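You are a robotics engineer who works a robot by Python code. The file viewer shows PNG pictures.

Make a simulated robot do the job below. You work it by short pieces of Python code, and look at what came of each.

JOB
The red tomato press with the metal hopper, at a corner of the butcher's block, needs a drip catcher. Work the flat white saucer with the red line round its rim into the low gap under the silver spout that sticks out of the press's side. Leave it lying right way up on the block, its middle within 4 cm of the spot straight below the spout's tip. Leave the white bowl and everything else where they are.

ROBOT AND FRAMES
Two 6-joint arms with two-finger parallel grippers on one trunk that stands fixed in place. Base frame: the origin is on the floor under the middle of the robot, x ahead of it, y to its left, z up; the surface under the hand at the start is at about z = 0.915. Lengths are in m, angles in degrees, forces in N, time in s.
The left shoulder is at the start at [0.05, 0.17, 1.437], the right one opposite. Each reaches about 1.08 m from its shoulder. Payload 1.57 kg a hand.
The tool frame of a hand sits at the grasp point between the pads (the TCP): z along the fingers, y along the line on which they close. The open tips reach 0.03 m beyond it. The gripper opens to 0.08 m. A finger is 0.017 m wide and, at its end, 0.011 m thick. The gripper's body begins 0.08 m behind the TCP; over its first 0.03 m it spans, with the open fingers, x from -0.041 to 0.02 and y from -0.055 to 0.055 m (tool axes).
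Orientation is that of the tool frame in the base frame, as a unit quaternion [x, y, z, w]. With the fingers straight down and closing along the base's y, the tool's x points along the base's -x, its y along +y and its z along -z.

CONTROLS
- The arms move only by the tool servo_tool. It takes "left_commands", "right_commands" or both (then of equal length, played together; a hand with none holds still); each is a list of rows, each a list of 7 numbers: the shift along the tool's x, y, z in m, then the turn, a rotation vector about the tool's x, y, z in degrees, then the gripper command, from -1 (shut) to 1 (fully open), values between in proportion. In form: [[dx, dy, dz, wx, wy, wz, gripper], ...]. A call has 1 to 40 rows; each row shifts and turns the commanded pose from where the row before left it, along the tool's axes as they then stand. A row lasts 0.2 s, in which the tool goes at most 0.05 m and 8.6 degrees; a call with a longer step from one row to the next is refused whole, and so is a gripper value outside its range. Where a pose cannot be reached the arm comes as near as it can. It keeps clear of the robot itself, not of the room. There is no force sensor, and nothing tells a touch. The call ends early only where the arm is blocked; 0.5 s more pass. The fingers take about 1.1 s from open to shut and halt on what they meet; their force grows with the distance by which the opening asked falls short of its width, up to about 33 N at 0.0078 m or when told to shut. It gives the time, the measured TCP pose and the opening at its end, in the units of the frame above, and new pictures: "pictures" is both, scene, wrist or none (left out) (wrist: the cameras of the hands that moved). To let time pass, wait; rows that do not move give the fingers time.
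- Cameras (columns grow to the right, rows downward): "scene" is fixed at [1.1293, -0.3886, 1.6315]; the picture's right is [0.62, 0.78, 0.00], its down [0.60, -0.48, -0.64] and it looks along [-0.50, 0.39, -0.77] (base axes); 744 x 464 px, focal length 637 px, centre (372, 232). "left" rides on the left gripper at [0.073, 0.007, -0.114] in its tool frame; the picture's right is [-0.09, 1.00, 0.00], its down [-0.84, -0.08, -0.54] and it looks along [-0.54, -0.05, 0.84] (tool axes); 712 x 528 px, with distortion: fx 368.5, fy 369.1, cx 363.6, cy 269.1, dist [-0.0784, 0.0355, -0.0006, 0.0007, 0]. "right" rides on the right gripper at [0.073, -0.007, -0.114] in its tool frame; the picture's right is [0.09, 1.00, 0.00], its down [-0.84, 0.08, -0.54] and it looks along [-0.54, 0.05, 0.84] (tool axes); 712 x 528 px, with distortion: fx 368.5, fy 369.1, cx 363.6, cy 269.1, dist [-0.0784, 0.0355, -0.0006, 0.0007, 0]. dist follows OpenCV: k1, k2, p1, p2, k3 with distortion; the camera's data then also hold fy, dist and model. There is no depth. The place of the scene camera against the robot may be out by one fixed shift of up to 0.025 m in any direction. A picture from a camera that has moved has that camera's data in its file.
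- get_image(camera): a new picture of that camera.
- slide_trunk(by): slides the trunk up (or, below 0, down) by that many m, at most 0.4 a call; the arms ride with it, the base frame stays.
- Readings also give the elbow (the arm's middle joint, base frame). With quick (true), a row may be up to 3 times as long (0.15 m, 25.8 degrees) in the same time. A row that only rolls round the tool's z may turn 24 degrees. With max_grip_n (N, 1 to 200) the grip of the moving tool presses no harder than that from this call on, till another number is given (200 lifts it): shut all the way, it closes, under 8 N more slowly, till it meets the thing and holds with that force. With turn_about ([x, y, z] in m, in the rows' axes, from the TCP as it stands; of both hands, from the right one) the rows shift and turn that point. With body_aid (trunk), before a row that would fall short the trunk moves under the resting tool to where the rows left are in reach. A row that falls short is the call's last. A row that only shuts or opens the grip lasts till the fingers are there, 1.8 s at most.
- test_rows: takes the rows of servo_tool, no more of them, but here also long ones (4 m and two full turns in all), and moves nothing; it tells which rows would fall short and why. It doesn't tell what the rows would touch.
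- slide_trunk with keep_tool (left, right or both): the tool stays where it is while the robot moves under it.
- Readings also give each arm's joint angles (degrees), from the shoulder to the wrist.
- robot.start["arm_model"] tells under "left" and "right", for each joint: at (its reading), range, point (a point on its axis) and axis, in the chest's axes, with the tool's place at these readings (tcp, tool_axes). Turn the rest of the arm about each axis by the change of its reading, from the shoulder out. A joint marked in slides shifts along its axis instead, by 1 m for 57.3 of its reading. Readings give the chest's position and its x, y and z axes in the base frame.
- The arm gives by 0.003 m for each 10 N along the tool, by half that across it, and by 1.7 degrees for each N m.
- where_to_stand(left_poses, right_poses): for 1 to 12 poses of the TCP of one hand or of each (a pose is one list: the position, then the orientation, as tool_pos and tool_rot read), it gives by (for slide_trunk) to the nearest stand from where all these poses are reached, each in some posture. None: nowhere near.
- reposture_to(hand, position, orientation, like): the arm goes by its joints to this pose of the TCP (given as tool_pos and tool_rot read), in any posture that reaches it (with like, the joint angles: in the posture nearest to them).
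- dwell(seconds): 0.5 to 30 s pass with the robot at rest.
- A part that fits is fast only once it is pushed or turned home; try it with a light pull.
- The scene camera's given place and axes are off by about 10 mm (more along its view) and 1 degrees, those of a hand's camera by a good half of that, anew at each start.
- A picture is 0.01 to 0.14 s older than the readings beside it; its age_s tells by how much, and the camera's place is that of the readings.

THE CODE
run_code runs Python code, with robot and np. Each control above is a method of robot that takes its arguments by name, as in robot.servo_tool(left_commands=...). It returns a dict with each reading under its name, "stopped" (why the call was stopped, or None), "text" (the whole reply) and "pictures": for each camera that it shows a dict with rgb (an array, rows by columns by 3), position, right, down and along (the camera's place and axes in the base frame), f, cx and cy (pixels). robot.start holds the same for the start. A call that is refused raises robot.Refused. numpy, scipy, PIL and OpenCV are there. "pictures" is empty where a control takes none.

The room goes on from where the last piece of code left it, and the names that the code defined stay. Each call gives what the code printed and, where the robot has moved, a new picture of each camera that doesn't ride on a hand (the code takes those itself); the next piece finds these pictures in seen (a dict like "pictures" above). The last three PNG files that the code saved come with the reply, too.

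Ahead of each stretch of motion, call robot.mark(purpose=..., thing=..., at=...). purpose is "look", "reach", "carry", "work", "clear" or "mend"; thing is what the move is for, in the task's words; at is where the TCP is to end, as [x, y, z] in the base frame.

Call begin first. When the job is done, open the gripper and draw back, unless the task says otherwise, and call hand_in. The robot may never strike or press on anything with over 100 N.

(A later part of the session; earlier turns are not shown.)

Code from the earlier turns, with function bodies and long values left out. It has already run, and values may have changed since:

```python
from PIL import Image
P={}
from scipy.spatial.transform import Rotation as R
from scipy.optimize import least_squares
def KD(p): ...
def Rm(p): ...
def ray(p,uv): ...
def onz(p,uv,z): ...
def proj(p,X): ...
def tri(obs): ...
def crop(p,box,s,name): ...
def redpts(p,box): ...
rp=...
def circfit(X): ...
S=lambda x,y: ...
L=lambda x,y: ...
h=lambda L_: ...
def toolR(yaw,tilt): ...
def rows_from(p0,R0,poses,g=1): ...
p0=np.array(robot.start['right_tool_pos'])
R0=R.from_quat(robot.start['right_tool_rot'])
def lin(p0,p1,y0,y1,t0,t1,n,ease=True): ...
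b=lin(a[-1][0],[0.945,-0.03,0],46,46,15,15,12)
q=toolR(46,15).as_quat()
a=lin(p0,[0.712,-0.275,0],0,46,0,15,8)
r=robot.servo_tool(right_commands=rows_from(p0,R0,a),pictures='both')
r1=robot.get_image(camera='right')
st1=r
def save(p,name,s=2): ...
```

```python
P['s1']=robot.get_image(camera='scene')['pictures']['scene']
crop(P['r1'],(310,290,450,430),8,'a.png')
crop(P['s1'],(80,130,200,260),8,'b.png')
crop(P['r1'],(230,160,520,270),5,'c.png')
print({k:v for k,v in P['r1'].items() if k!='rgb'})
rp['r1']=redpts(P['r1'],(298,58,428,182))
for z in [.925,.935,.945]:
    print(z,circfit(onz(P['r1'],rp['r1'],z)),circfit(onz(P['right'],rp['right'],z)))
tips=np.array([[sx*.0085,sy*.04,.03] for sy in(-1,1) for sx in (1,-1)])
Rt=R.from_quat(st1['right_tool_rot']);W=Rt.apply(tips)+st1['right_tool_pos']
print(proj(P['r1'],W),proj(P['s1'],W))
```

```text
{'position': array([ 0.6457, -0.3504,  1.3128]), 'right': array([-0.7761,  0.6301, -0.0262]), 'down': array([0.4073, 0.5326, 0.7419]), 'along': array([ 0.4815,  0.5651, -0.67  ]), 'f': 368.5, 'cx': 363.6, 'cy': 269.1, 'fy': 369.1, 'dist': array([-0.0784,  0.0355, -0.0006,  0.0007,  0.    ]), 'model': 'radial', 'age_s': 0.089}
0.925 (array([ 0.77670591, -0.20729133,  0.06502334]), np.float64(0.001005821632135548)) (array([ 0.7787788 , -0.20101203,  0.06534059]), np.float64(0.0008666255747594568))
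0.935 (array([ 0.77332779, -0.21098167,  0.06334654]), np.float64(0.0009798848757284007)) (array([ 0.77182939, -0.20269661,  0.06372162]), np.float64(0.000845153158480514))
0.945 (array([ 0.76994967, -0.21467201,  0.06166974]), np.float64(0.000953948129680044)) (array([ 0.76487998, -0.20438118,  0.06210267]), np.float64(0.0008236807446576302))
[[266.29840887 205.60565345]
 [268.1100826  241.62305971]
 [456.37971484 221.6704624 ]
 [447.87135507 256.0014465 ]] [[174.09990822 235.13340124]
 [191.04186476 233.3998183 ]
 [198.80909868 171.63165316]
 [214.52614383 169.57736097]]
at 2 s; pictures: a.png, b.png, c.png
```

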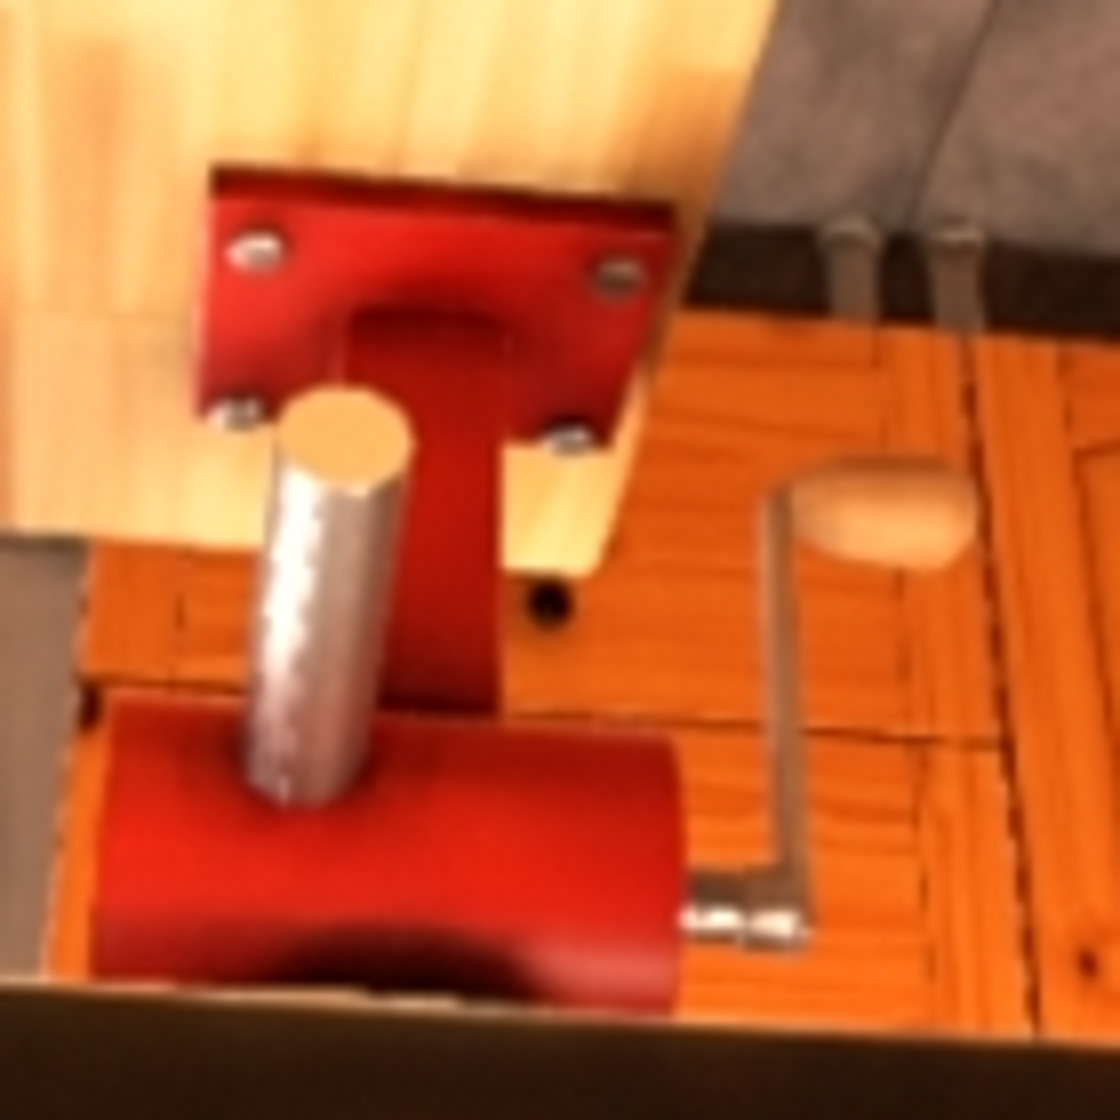

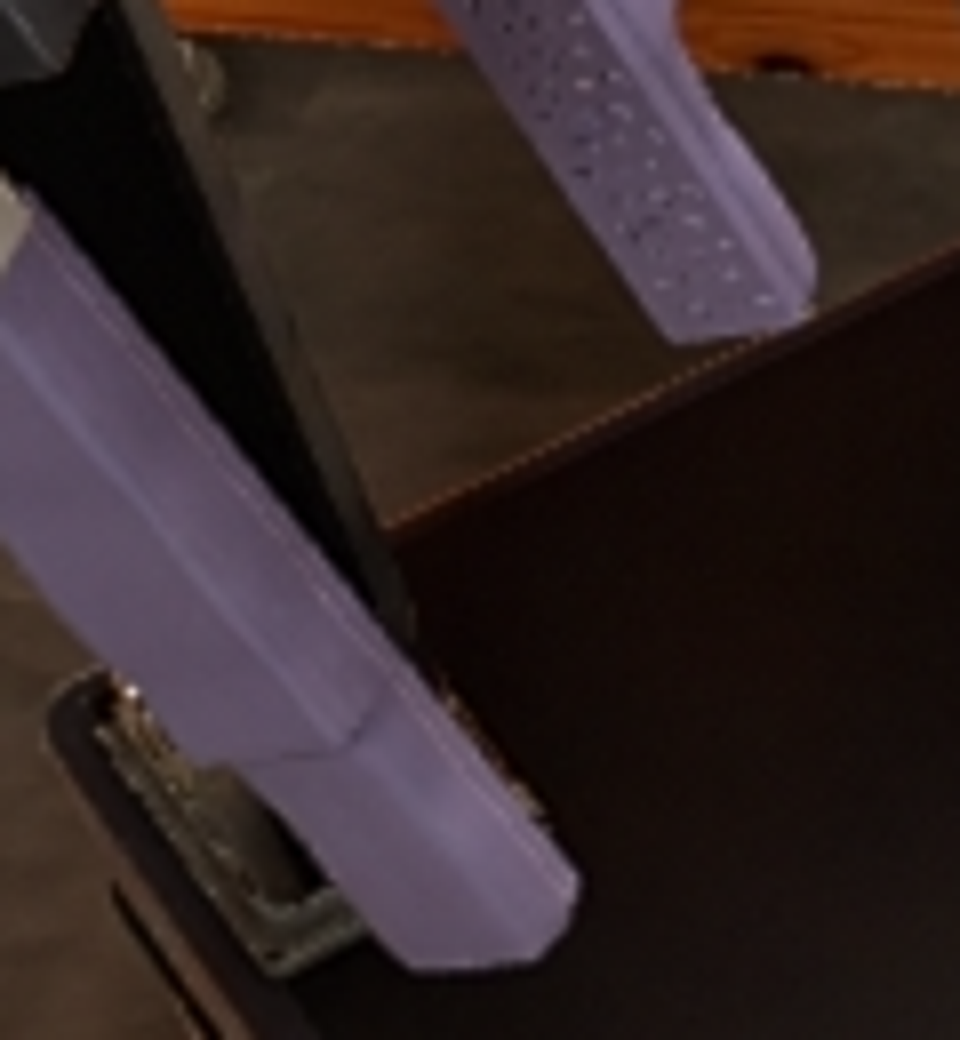

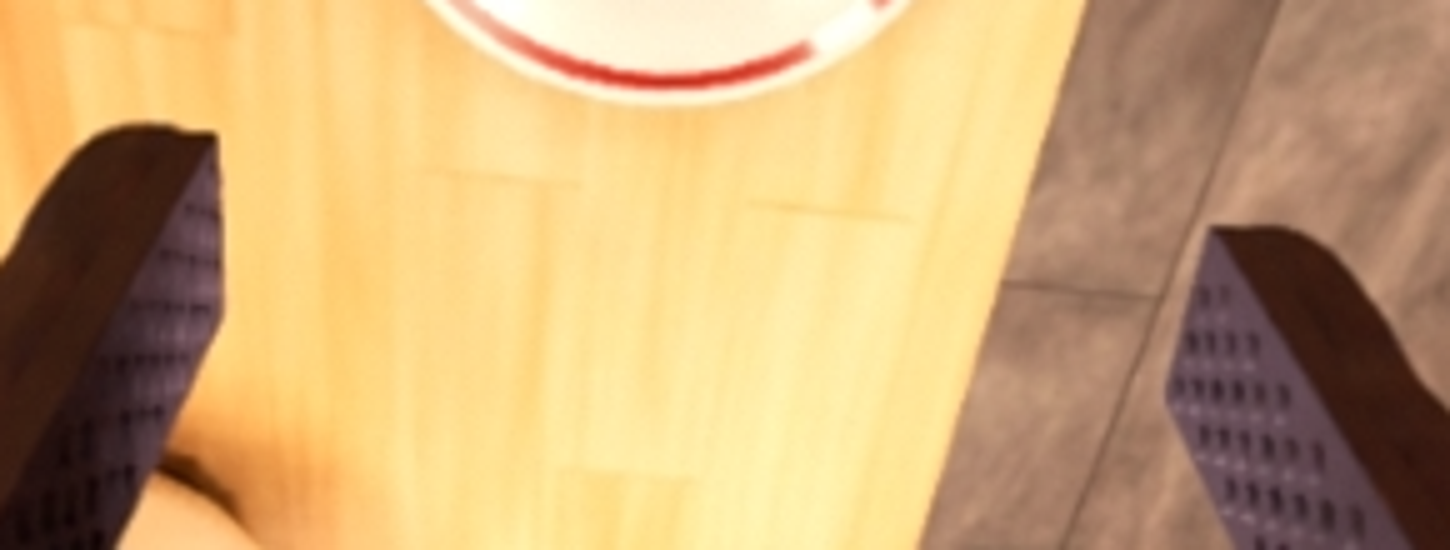

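```python
A8=lambda x,y:(310+x/8-.5,290+y/8-.5)
B8=lambda x,y:(80+x/8-.5,130+y/8-.5)
C5=lambda x,y:(230+x/5-.5,160+y/5-.5)
H=lambda x,y:(x/2-.5,y/2-.5)
camof={'scene':'s','s1':'s','left':'l','right':'r','r1':'r'}
pts={
 'tip':[('scene',S(112,790)),('left',L(180,470)),('r1',A8(345,436))],
 'bolt1':[('scene',S(400,1110)),('left',L(521,414)),('right',H(1047,837)),('r1',A8(257,252))],
 'bolt2':[('left',L(699,224)),('r1',A8(617,278))],
 'bolt3':[('scene',S(730,1145)),('r1',A8(238,415))],
 'c1':[('scene',S(342,1170)),('left',L(467,402)),('r1',A8(212,197))],
 'c2':[('left',L(697,150)),('r1',A8(674,232))],
 'tcorner':[('left',L(1205,442)),('r1',A8(597,578))],
 'foot1':[('scene',S(178,45)),('r1',A8(850,235)),('left',H(1325,490)),('right',H(1316,678))],
}
del pts['foot1']
# tool-fixed features: (picture, state, hand, sx, sy, uv)
tf=[('r1',st1,'right',1,-1,C5(217,135)),('r1',st1,'right',-1,-1,C5(225,315)),('r1',st1,'right',1,1,C5(1213,229)),('r1',st1,'right',-1,1,C5(1165,400)),
    ('left',robot.start,'left',1,-1,H(503,459)),('left',robot.start,'left',-1,-1,H(521,520)),('left',robot.start,'left',1,1,H(889,422)),('left',robot.start,'left',-1,1,H(886,485)),
    ('s1',st1,'right',1,1,B8(672,343)),('s1',st1,'right',-1,1,B8(795,328)),('s1',st1,'right',-1,-1,B8(582,885))]
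edges={'scene':[(0,267),(310,294.5),(560,317)],'r1':[H(990,0),C5(1083,0),C5(920,548),A8(778,0)],'right':[H(574,0),H(800,296),H(925,455)]}
def adj(p,c):
    M=Rm(p);q=dict(p)
    q['position']=np.array(p['position'])+c[:3]@M
    M2=R.from_rotvec(c[3:]).as_matrix()@M
    q['right'],q['down'],q['along']=M2;return q
circ={k:v[::max(1,len(v)//60)] for k,v in rp.items()}
def solve(verbose=True,ztsig=.004):
    names=list(pts)
    x0=np.r_[np.zeros(18),.775,-.207,.935,.064,.03,.0085,.915,-.6,np.radians(45),np.concatenate([tri([(P[k],np.array(uv)) for k,uv in pts[n]])[0] for n in names])]
    def res(x,parts=False):
        cs={'s':x[:6],'l':x[6:12],'r':x[12:18]}
        Q={k:adj(P[k],cs[v]) for k,v in camof.items()}
        o={}
        o['prior']=np.r_[x[:3]/.015,x[3:6]/.015,x[6:9]/.005,x[9:12]/.01,x[12:15]/.005,x[15:18]/.01,(x[22]-.03)/.004,(x[23]-.008)/.001,(x[24]-.915)/ztsig]
        for i,n in enumerate(names):
            X=x[27+3*i:30+3*i]
            o[n]=np.concatenate([proj(Q[k],X)[0]-uv for k,uv in pts[n]])/1.
            if n=='tcorner':o['tc']=np.array([(X[2]-x[24])/.002])
        for k,uv in circ.items():
            X=onz(Q[k],uv,x[20]);o['circ'+k]=(np.hypot(X[:,0]-x[18],X[:,1]-x[19])-x[21])/.002
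        o['tf']=np.concatenate([proj(Q[k],R.from_quat(s[hd+'_tool_rot']).apply([sx*x[23],sy*.04,x[22]])+s[hd+'_tool_pos'])[0]-uv for k,s,hd,sx,sy,uv in tf])/2
        for k,uv in edges.items():
            X=onz(Q[k],uv,x[24]);o['e'+k]=(-X[:,0]*np.sin(x[26])+X[:,1]*np.cos(x[26])-x[25])/.002
        return (o,Q) if parts else np.concatenate(list(o.values()))
    s=least_squares(res,x0,loss='soft_l1',x_scale='jac');x=s.x
    sd=np.sqrt(np.diag(np.linalg.inv(s.jac.T@s.jac)))
    o,Q=res(x,True)
    if verbose:
        np.set_printoptions(precision=4,suppress=True,linewidth=160)
        print('cams',x[:18].reshape(3,6));print('saucer',x[18:22],sd[18:22]);print('tipz,w,table,edge',x[22:27],sd[22:27])
        for i,n in enumerate(names):print(n,x[27+3*i:30+3*i],sd[27+3*i:30+3*i],o[n].round(1))
        for k in o:
            if k not in names: print(k,o[k].round(1) if not k.startswith('circ') else np.sqrt(np.mean(o[k]**2)).round(2))
    return x,Q
x,Q=solve()
```

```text
cams [[ 0.0066 -0.0063  0.0272  0.0023 -0.0271 -0.0097]
 [ 0.0061  0.0006  0.0017 -0.0028  0.0013 -0.0119]
 [-0.0048  0.0091  0.0033 -0.0012 -0.0016 -0.0002]]
saucer [ 0.7831 -0.2051  0.9337  0.0642] [0.0011 0.0011 0.0029 0.0003]
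tipz,w,table,edge [ 0.0261  0.0077  0.9127 -0.5877  0.78  ] [0.0027 0.0003 0.0034 0.0026 0.0054]
tip [0.9803 0.0175 1.0291] [0.0018 0.0016 0.003 ] [ 0.1  0.1 -0.1 -0.2  0.   0.1]
bolt1 [1.055  0.0667 0.9305] [0.0025 0.002  0.0036] [-0.4  0.2  0.3  0.2  0.1 -0.  -0.1  0.3]
bolt2 [0.9948 0.1256 0.9303] [0.0027 0.002  0.0041] [ 0.  -0.2 -0.2  0.2]
bolt3 [1.1091 0.1207 0.9284] [0.003  0.0034 0.0048] [-0.   0.1  0.1  0.1]
c1 [1.055  0.0496 0.9232] [0.0024 0.0021 0.0037] [ 0.1 -0.3  0.   0.1 -0.3 -0.4]
c2 [0.9777 0.127  0.9224] [0.0027 0.0019 0.0041] [-0.   0.3  0.4 -0.3]
tcorner [1.1019 0.2629 0.9134] [0.0039 0.003  0.0039] [ 0.2  0.1 -0.  -0.7]
prior [ 0.4 -0.4  1.8  0.2 -1.8 -0.6  1.2  0.1  0.3 -0.3  0.1 -1.2 -1.   1.8  0.7 -0.1 -0.2 -0.  -1.  -0.3 -0.6]
tc [0.3]
circscene 0.57
circleft 0.51
circright 0.43
circr1 0.51
tf [ 0.3  0.5  0.1  0.1 -0.6 -0.2 -0.2 -0.6  0.4 -0.2  0.5  0.1 -0.5 -0.3  0.   0.5 -0.4  0.1 -0.5 -0.  -0.2 -0.7]
escene [-0.2  0.   0. ]
er1 [-0.9 -0.7  0.2 -0.1]
eright [0.6 0.  1.2]
at 2 s; pictures: none, as the robot has not moved
```

```python
robot.mark(purpose="reach",thing="the flat white saucer with the red line",at=[0.711,-0.276,0.951])
r=robot.slide_trunk(by=-0.235);print(r['text']);st2=r
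P['r2']=robot.get_image(camera='right')['pictures']['right']
P['s2']=robot.get_image(camera='scene')['pictures']['scene']
P['l2']=robot.get_image(camera='left')['pictures']['left']
save(P['r2'],'r2.png');save(P['s2'],'s2.png');save(P['l2'],'l2.png')
```

```text
time_s: 5.3
left_tool_pos: [0.7933, 0.1688, 0.9802]
left_tool_rot: [0.0, 1.0, 0.0, -0.001]
left_width: 0.0799
left_joint angles: [0.0, 0.0, 8.9, 10.7, 0.0, -90.0, 0.0]
left_elbow: [0.6893, 0.1729, 1.2024]
right_tool_pos: [0.7109, -0.2754, 0.9882]
right_tool_rot: [-0.386, 0.913, 0.051, 0.121]
right_width: 0.0802
right_joint angles: [13.3, 0.0, 7.0, 6.6, 13.1, -82.3, -60.0]
right_elbow: [0.572, -0.2945, 1.2027]
trunk travel left (down, up): [-0.707, 0.263]
chest position: [0.0012, -0.0009, 1.2017]
chest axes: [[1.0, 0.0, -0.0007], [0.0, 1.0, 0.0002], [0.0007, -0.0002, 1.0]]
at 5 s; pictures: scene, r2.png, s2.png, l2.png
```

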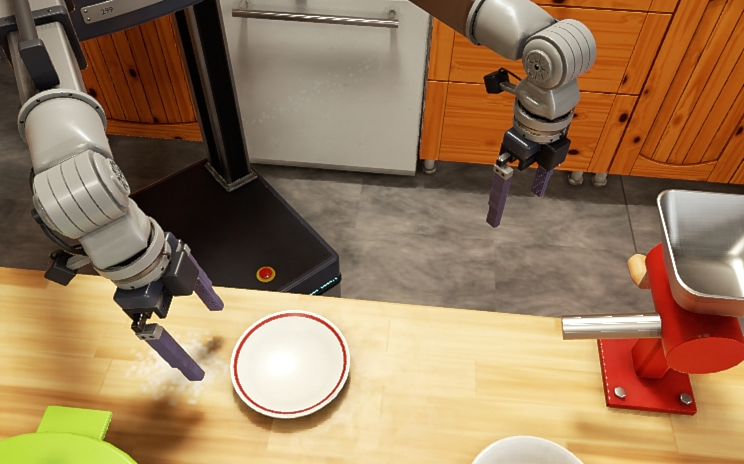

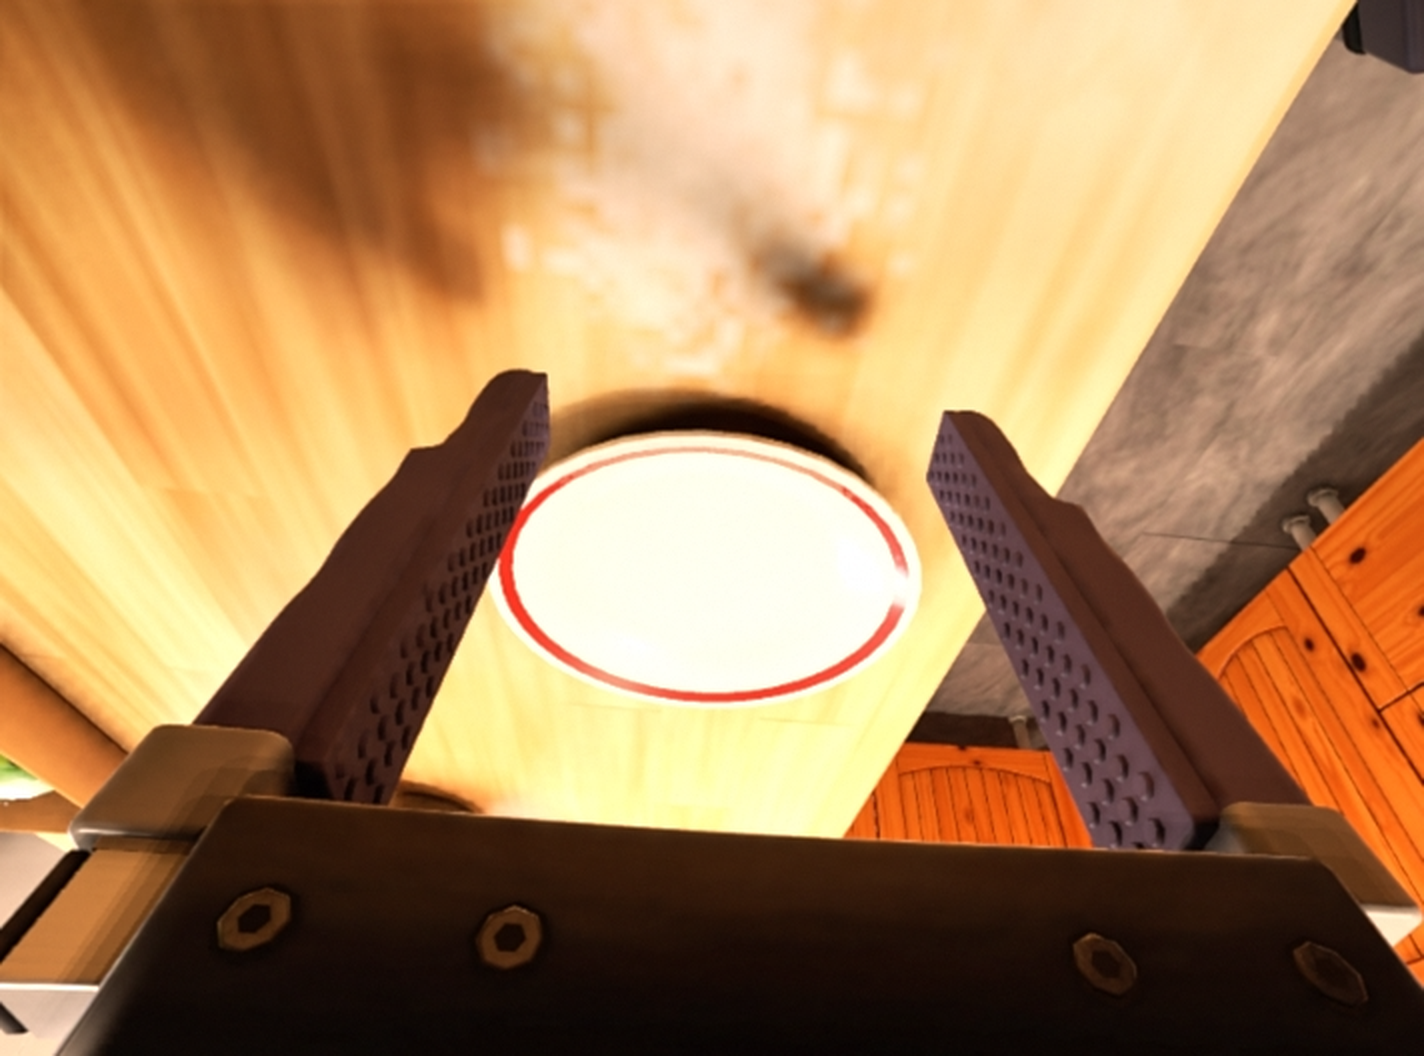

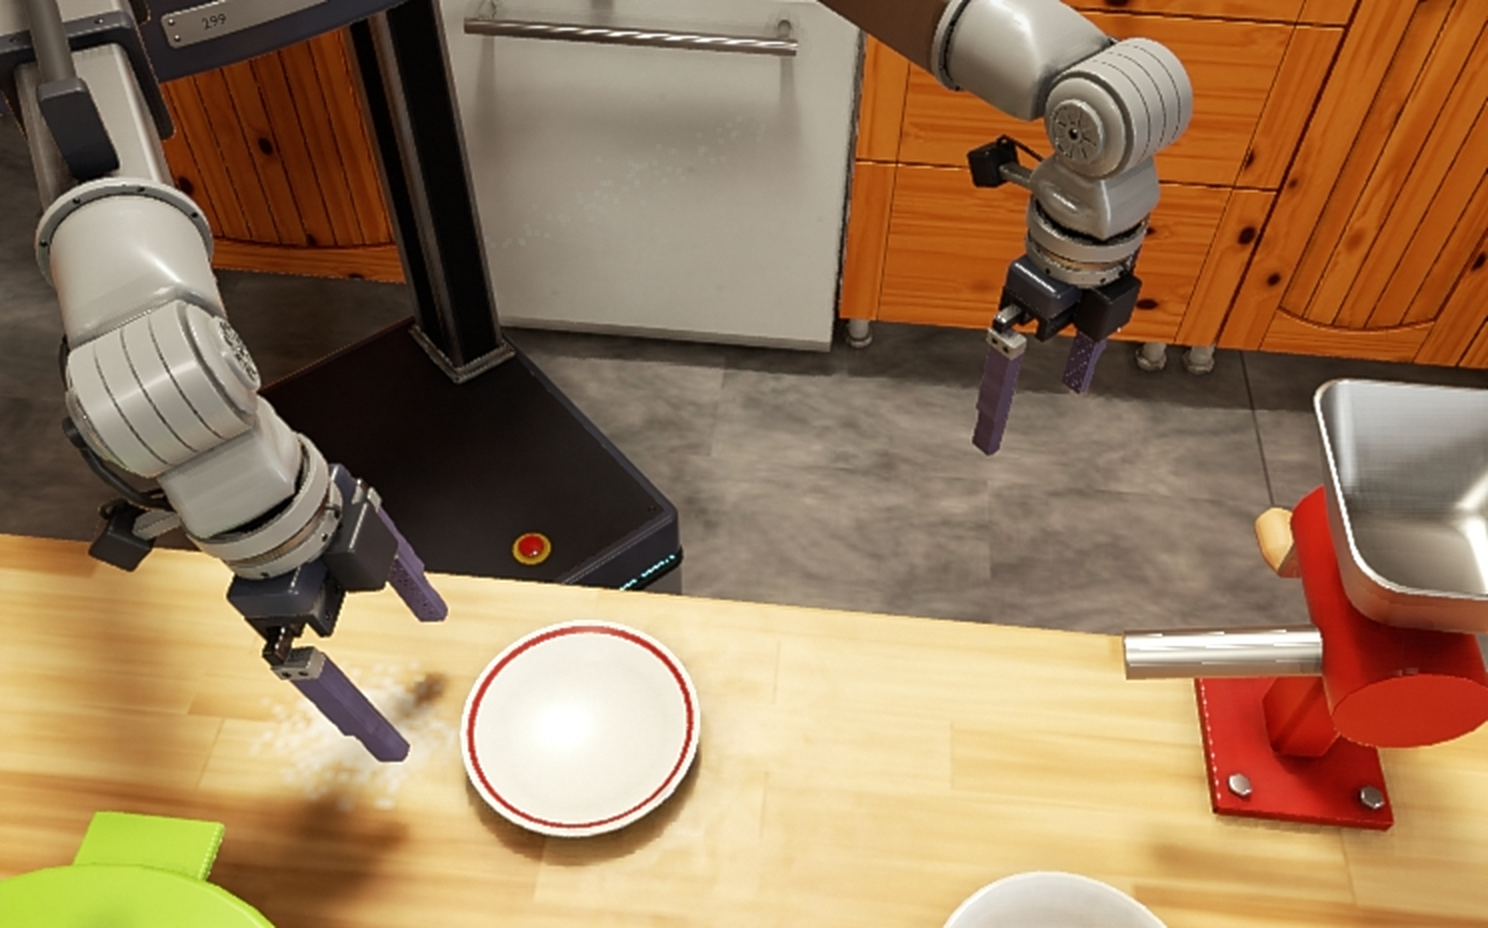

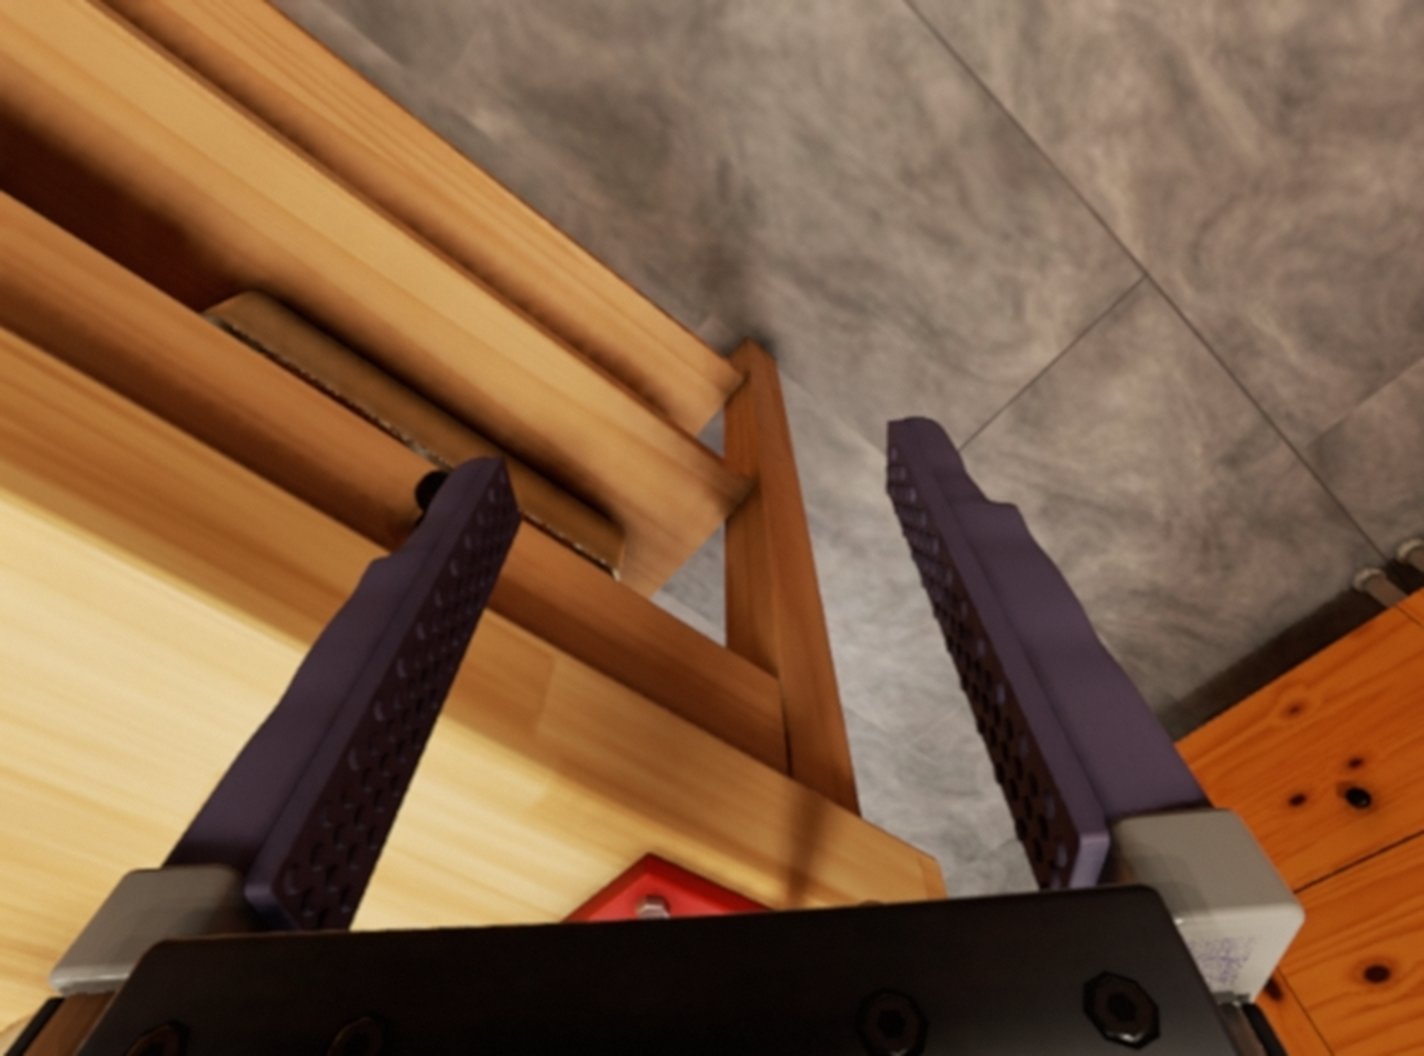

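```python
camof.update({'r2':'r','s2':'s','l2':'l'})
a_=P['r2']['rgb'].astype(float)
m=(a_[...,0]-a_[...,1]>70)&(a_[...,0]>200)&(abs(a_[...,1]-a_[...,2])<40)
v,u=np.nonzero(m);uv=np.c_[u,v].astype(float)
X=onz(adj(P['r2'],x[12:18]),uv,x[20]);ok=abs(np.hypot(X[:,0]-x[18],X[:,1]-x[19])-x[21])<.008
uv=uv[ok];print(len(uv));circ['r2']=uv[::len(uv)//100]
edges['r2']=[H(1354,0),H(1200,256),H(1062,490),H(960,657),H(845,835)]
tf+= [('s2',st2,'right',1,1,H(421,622)),('s2',st2,'right',-1,1,H(444,619)),('s2',st2,'right',-1,-1,H(410,748))]
pts['c2'].append(('l2',H(653,858)))
x,Q=solve()
# outer rim
for k,L_ in {'r2':[H(700,430),H(921,585),H(720,708),H(600,446),H(850,470)],'r1':[H(597,237),H(855,240),H(728,362),H(726,115)]}.items():
    X=onz(Q[k],L_,x[20]+.002);print(k,np.hypot(X[:,0]-x[18],X[:,1]-x[19]))
for z in [.95,.96,.97,.98]:
    X=np.r_[onz(Q['r1'],[H(510,542),H(550,560),H(578,603),H(565,630),H(520,646),H(470,641)],z)]
    Y=onz(Q['scene'],[H(945,926),H(985,887),H(1045,871),H(1110,884),H(1165,926)],z)
    print(z,circfit(X),circfit(Y))
```

```text
1958
cams [[ 0.0056 -0.0093  0.0259  0.0056 -0.0287 -0.0073]
 [ 0.0058  0.0013 -0.0001 -0.002  -0.0011 -0.0105]
 [-0.0044  0.0093  0.0024  0.0011 -0.0005  0.0031]]
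saucer [ 0.784  -0.2051  0.9349  0.0642] [0.0006 0.0008 0.0021 0.0002]
tipz,w,table,edge [ 0.0248  0.0078  0.9133 -0.5894  0.783 ] [0.0023 0.0003 0.0026 0.002  0.0043]
tip [0.9806 0.018  1.0309] [0.0012 0.0015 0.0022] [ 0.2  0.1 -0.1 -0.2  0.   0.1]
bolt1 [1.0557 0.0676 0.932 ] [0.0016 0.0019 0.0025] [-0.5  0.2  0.4  0.2  0.2  0.2 -0.   0.1]
bolt2 [0.9952 0.1263 0.932 ] [0.0022 0.0018 0.003 ] [ 0.  -0.2 -0.2  0.2]
bolt3 [1.1098 0.1216 0.9305] [0.002  0.0032 0.0037] [-0.   0.1  0.1  0.1]
c1 [1.0557 0.0504 0.9248] [0.0016 0.0019 0.0027] [ 0.1 -0.3  0.1  0.2 -0.3 -0.5]
c2 [0.9789 0.1283 0.9222] [0.002  0.0012 0.0025] [ 0.6  0.1  0.3 -0.9 -0.2  0.2]
tcorner [1.1029 0.2644 0.9142] [0.0029 0.0026 0.003 ] [ 0.2  0.1 -0.1 -1. ]
prior [ 0.4 -0.6  1.7  0.4 -1.9 -0.5  1.2  0.3 -0.  -0.2 -0.1 -1.1 -0.9  1.9  0.5  0.1 -0.1  0.3 -1.3 -0.2 -0.4]
tc [0.5]
circscene 0.58
circleft 0.52
circright 0.43
circr1 0.51
circr2 0.75
tf [ 0.1  0.4 -0.1  0.  -0.7 -0.1 -0.3 -0.4  0.7 -0.4  0.7 -0.  -0.7 -0.2 -0.2  0.6 -0.4 -0.  -0.5 -0.1 -0.3 -0.7 -0.2  0.1 -0.   0.4  0.3 -1.4]
escene [-0.1  0.1  0.1]
er1 [-0.7 -0.7  0.1 -0.2]
eright [0.7 0.1 1.2]
er2 [-0.6 -0.2  0.2  0.4 -0.1]
r2 [0.0724 0.0695 0.0689 0.0714 0.072 ]
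r1 [0.0703 0.0698 0.0696 0.0712]
0.95 (array([ 1.124 , -0.104 ,  0.0769]), np.float64(0.0008368834577594023)) (array([ 1.0767, -0.1111,  0.0712]), np.float64(0.0003140768673038611))
0.96 (array([ 1.1112, -0.1106,  0.0748]), np.float64(0.0008141186964815958)) (array([ 1.0773, -0.115 ,  0.0702]), np.float64(0.0003093701973271214))
0.97 (array([ 1.0985, -0.1172,  0.0728]), np.float64(0.0007913578850206882)) (array([ 1.0778, -0.1189,  0.0691]), np.float64(0.00030466359643126114))
0.98 (array([ 1.0857, -0.1238,  0.0707]), np.float64(0.0007686007893204622)) (array([ 1.0784, -0.1227,  0.068 ]), np.float64(0.00029995705732891023))
at 5 s; pictures: none, as the robot has not moved
```

```python
C=x[18:20].copy();T=x[27:29].copy()
d=(T-C)/np.linalg.norm(T-C);yaw=np.degrees(np.arctan2(d[1],d[0]));print(d,yaw)
robot.mark(purpose="reach",thing="the flat white saucer with the red line",at=[0.711,-0.275,0.950])
r=robot.slide_trunk(by=-0.038);print(r['text'])
pc=np.array(r['right_tool_pos']);Rc=R.from_quat(r['right_tool_rot']);z0=pc[2]
assert 0.947<z0<0.954
K0=np.r_[C-0.0725*d,z0];E=np.r_[T-0.0755*d,z0];d3=np.r_[d,0]
poses=[(pc+(K0-pc)*s,toolR(46+(yaw-46)*s,15)) for s in (.35,.72,1)]
poses+=[(K0+d3*s,toolR(yaw,15)) for s in (.008,.02,.035,.052,.069,.085,.097,.103)]
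rows=rows_from(pc,Rc,poses)
print(robot.test_rows(right_commands=rows_from(pc,Rc,poses+[(E,toolR(yaw,15))]))['text'])
robot.mark(purpose="work",thing="the flat white saucer with the red line",at=[float(v) for v in poses[-1][0]])
r=robot.servo_tool(right_commands=rows);print(r['text']);st3=r
P['r3']=robot.get_image(camera='right')['pictures']['right']
P['s3']=robot.get_image(camera='scene')['pictures']['scene']
save(P['r3'],'r3.png');save(P['s3'],'s3.png')
```

```text
[0.6611 0.7503] 48.61622596636352
time_s: 6.5
left_tool_pos: [0.7945, 0.1707, 0.9448]
left_tool_rot: [0.0, 1.0, 0.0, -0.001]
left_width: 0.0799
left_joint angles: [0.0, 0.0, 8.9, 10.7, 0.0, -90.0, 0.0]
left_elbow: [0.6922, 0.1703, 1.1628]
right_tool_pos: [0.7108, -0.2754, 0.9515]
right_tool_rot: [-0.386, 0.913, 0.051, 0.12]
right_width: 0.0802
right_joint angles: [13.2, 0.0, 7.0, 6.6, 13.0, -82.3, -59.9]
right_elbow: [0.5704, -0.293, 1.1612]
trunk travel left (down, up): [-0.669, 0.301]
chest position: [0.0009, 0.0002, 1.1635]
chest axes: [[1.0, 0.0, -0.0007], [0.0, 1.0, 0.0002], [0.0007, -0.0002, 1.0]]
every row is in reach
time_s: 9.0
left_tool_pos: [0.7948, 0.171, 0.9446]
left_tool_rot: [0.0, 1.0, 0.0, -0.001]
left_width: 0.0799
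left_joint angles: [0.0, 0.0, 8.9, 10.7, 0.0, -90.0, 0.0]
left_elbow: [0.6922, 0.1703, 1.1628]
right_tool_pos: [0.8042, -0.1831, 0.9508]
right_tool_rot: [-0.407, 0.904, 0.054, 0.118]
right_width: 0.0802
right_joint angles: [4.3, 0.0, 9.3, 8.9, 12.0, -81.1, -53.8]
right_elbow: [0.6675, -0.2135, 1.1655]
right joints allow a turn about the tool's z of: [220.0, -110.0]
trunk travel left (down, up): [-0.669, 0.301]
chest position: [0.0012, 0.0003, 1.1635]
chest axes: [[1.0, 0.0, -0.0009], [0.0, 1.0, 0.0], [0.0009, 0.0, 1.0]]
at 9 s; pictures: scene, r3.png, s3.png
```

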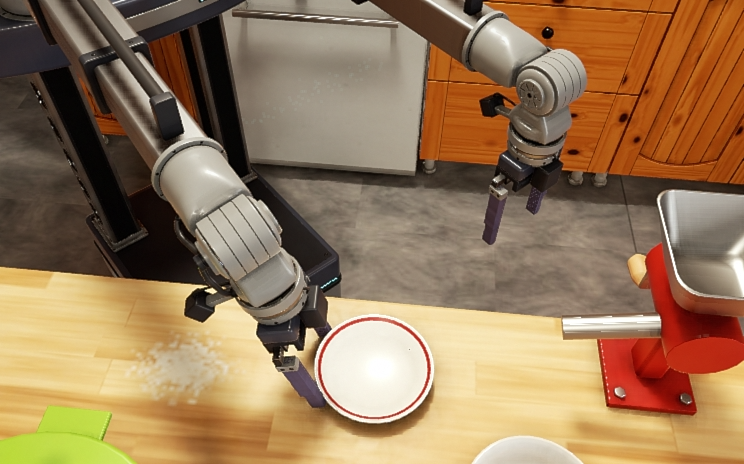

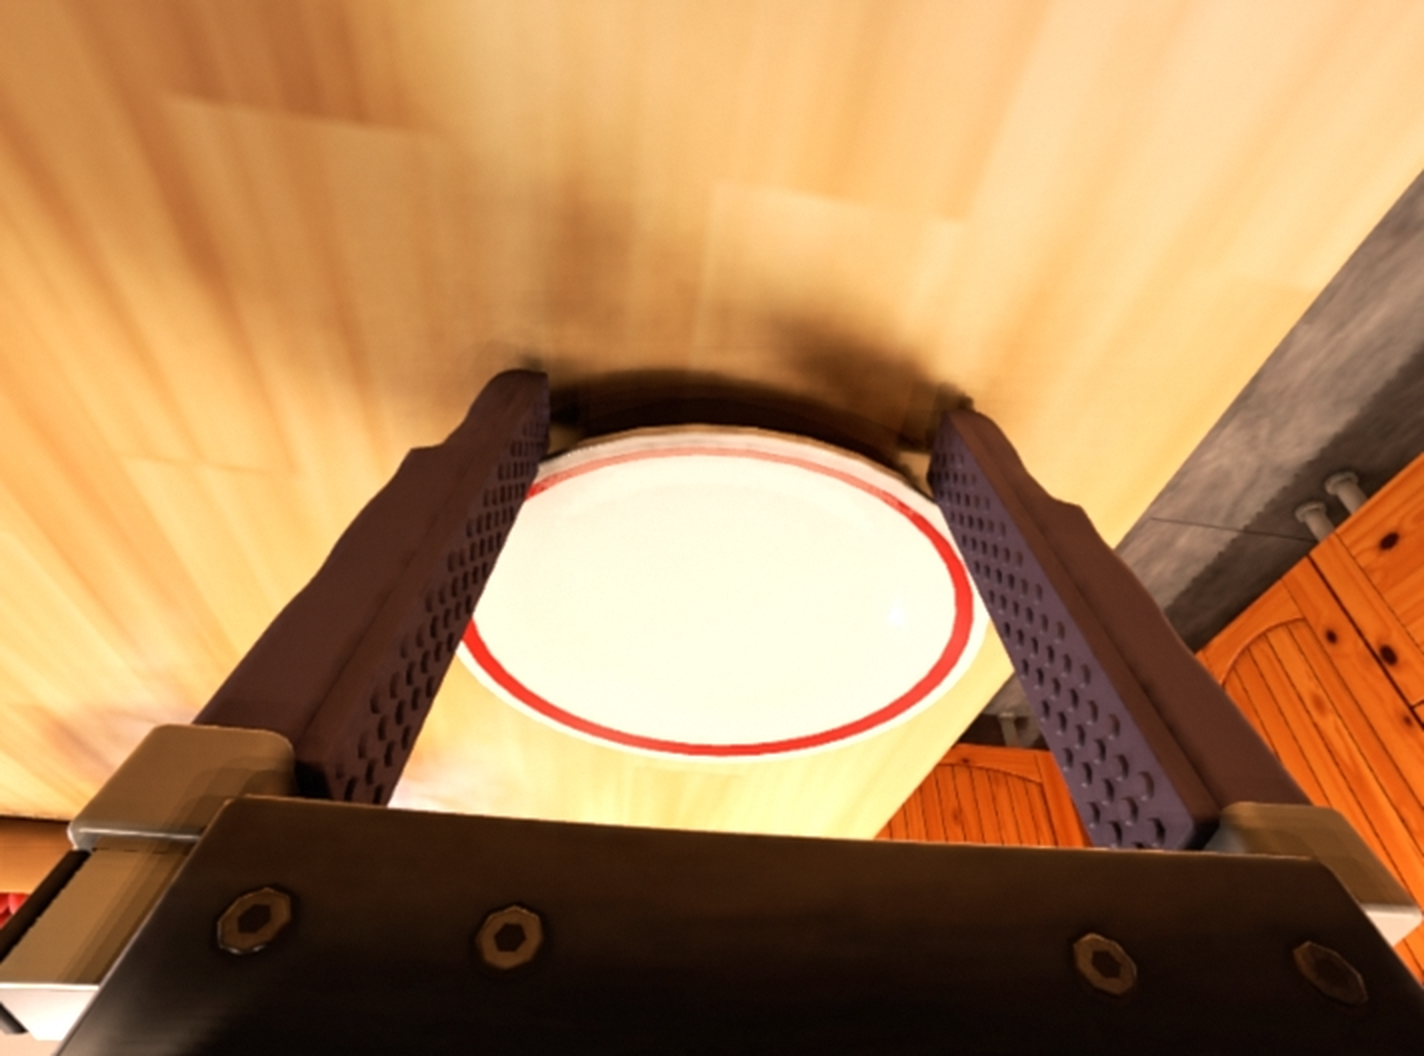

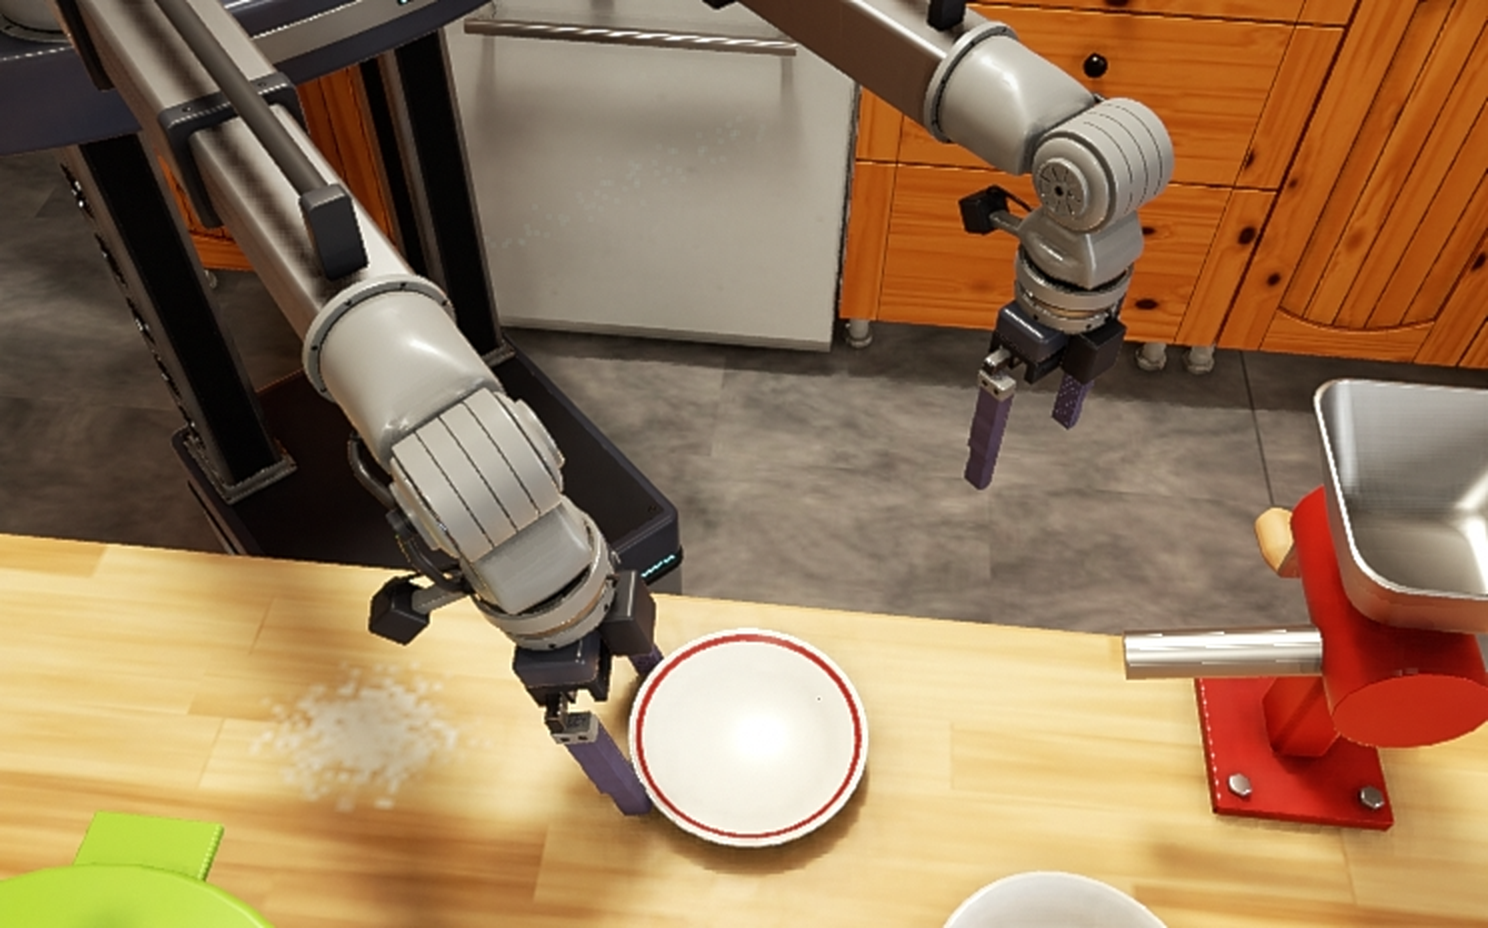

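```python
def saucer(p,cal,guess):
    q=adj(p,cal);uv=redpts(p,(0,0,p['rgb'].shape[1],p['rgb'].shape[0]))
    X=onz(q,uv,x[20]);ok=abs(np.hypot(X[:,0]-guess[0],X[:,1]-guess[1])-x[21])<.009
    return circfit(X[ok]),ok.sum()
pc=np.array(st3['right_tool_pos']);Rc=R.from_quat(st3['right_tool_rot'])
g=pc[:2]+.0705*d
fs=saucer(P['s3'],x[:6],g);fr=saucer(P['r3'],x[12:18],g);print(g,fs,fr)
off=(fs[0][0][:2]+fr[0][0][:2])/2-pc[:2];print(off,off@d)
assert abs(off@d-.07)<.008
E=np.r_[T-off-0.005*d,pc[2]];print(E)
n=14
ss=np.cumsum([.4,.8]+[1]*(n-5)+[.8,.55,.3]);ss/=ss[-1]
poses=[(pc+(E-pc)*s,Rc) for s in ss]
rows=rows_from(pc,Rc,poses)
robot.mark(purpose="work",thing="the flat white saucer with the red line",at=[float(v) for v in E])
r=robot.servo_tool(right_commands=rows);print(r['text']);st4=r
P['r4']=robot.get_image(camera='right')['pictures']['right']
P['s4']=robot.get_image(camera='scene')['pictures']['scene']
save(P['r4'],'r4.png');save(P['s4'],'s4.png')
print(T,saucer(P['r4'],x[12:18],T-.005*d))
```

```text
[ 0.8508 -0.1302] ((array([ 0.8509, -0.1325,  0.0646]), np.float64(0.0010915774104581762)), np.int64(926)) ((array([ 0.8512, -0.1306,  0.0648]), np.float64(0.0016761069828481721)), np.int64(2514))
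[0.0469 0.0516] 0.069670270334381
[ 0.9304 -0.0373  0.9508]
time_s: 12.3
left_tool_pos: [0.7949, 0.1712, 0.9444]
left_tool_rot: [0.0, 1.0, 0.0, -0.001]
left_width: 0.0799
left_joint angles: [0.0, 0.0, 8.9, 10.7, 0.0, -90.0, 0.0]
left_elbow: [0.6922, 0.1703, 1.1628]
right_tool_pos: [0.9296, -0.0346, 0.9513]
right_tool_rot: [-0.407, 0.904, 0.054, 0.118]
right_width: 0.0802
right_joint angles: [-6.3, 0.0, 12.9, 12.6, 10.2, -79.0, -43.2]
right_elbow: [0.7931, -0.087, 1.1649]
right joints allow a turn about the tool's z of: [210.0, -120.0]
trunk travel left (down, up): [-0.669, 0.301]
chest position: [0.0013, 0.0005, 1.1635]
chest axes: [[1.0, 0.0, -0.001], [0.0, 1.0, -0.0001], [0.001, 0.0001, 1.0]]
[0.9806 0.018 ] ((array([0.9751, 0.0149, 0.0643]), np.float64(0.0019861709262962443)), np.int64(2588))
at 12 s; pictures: scene, r4.png, s4.png
```

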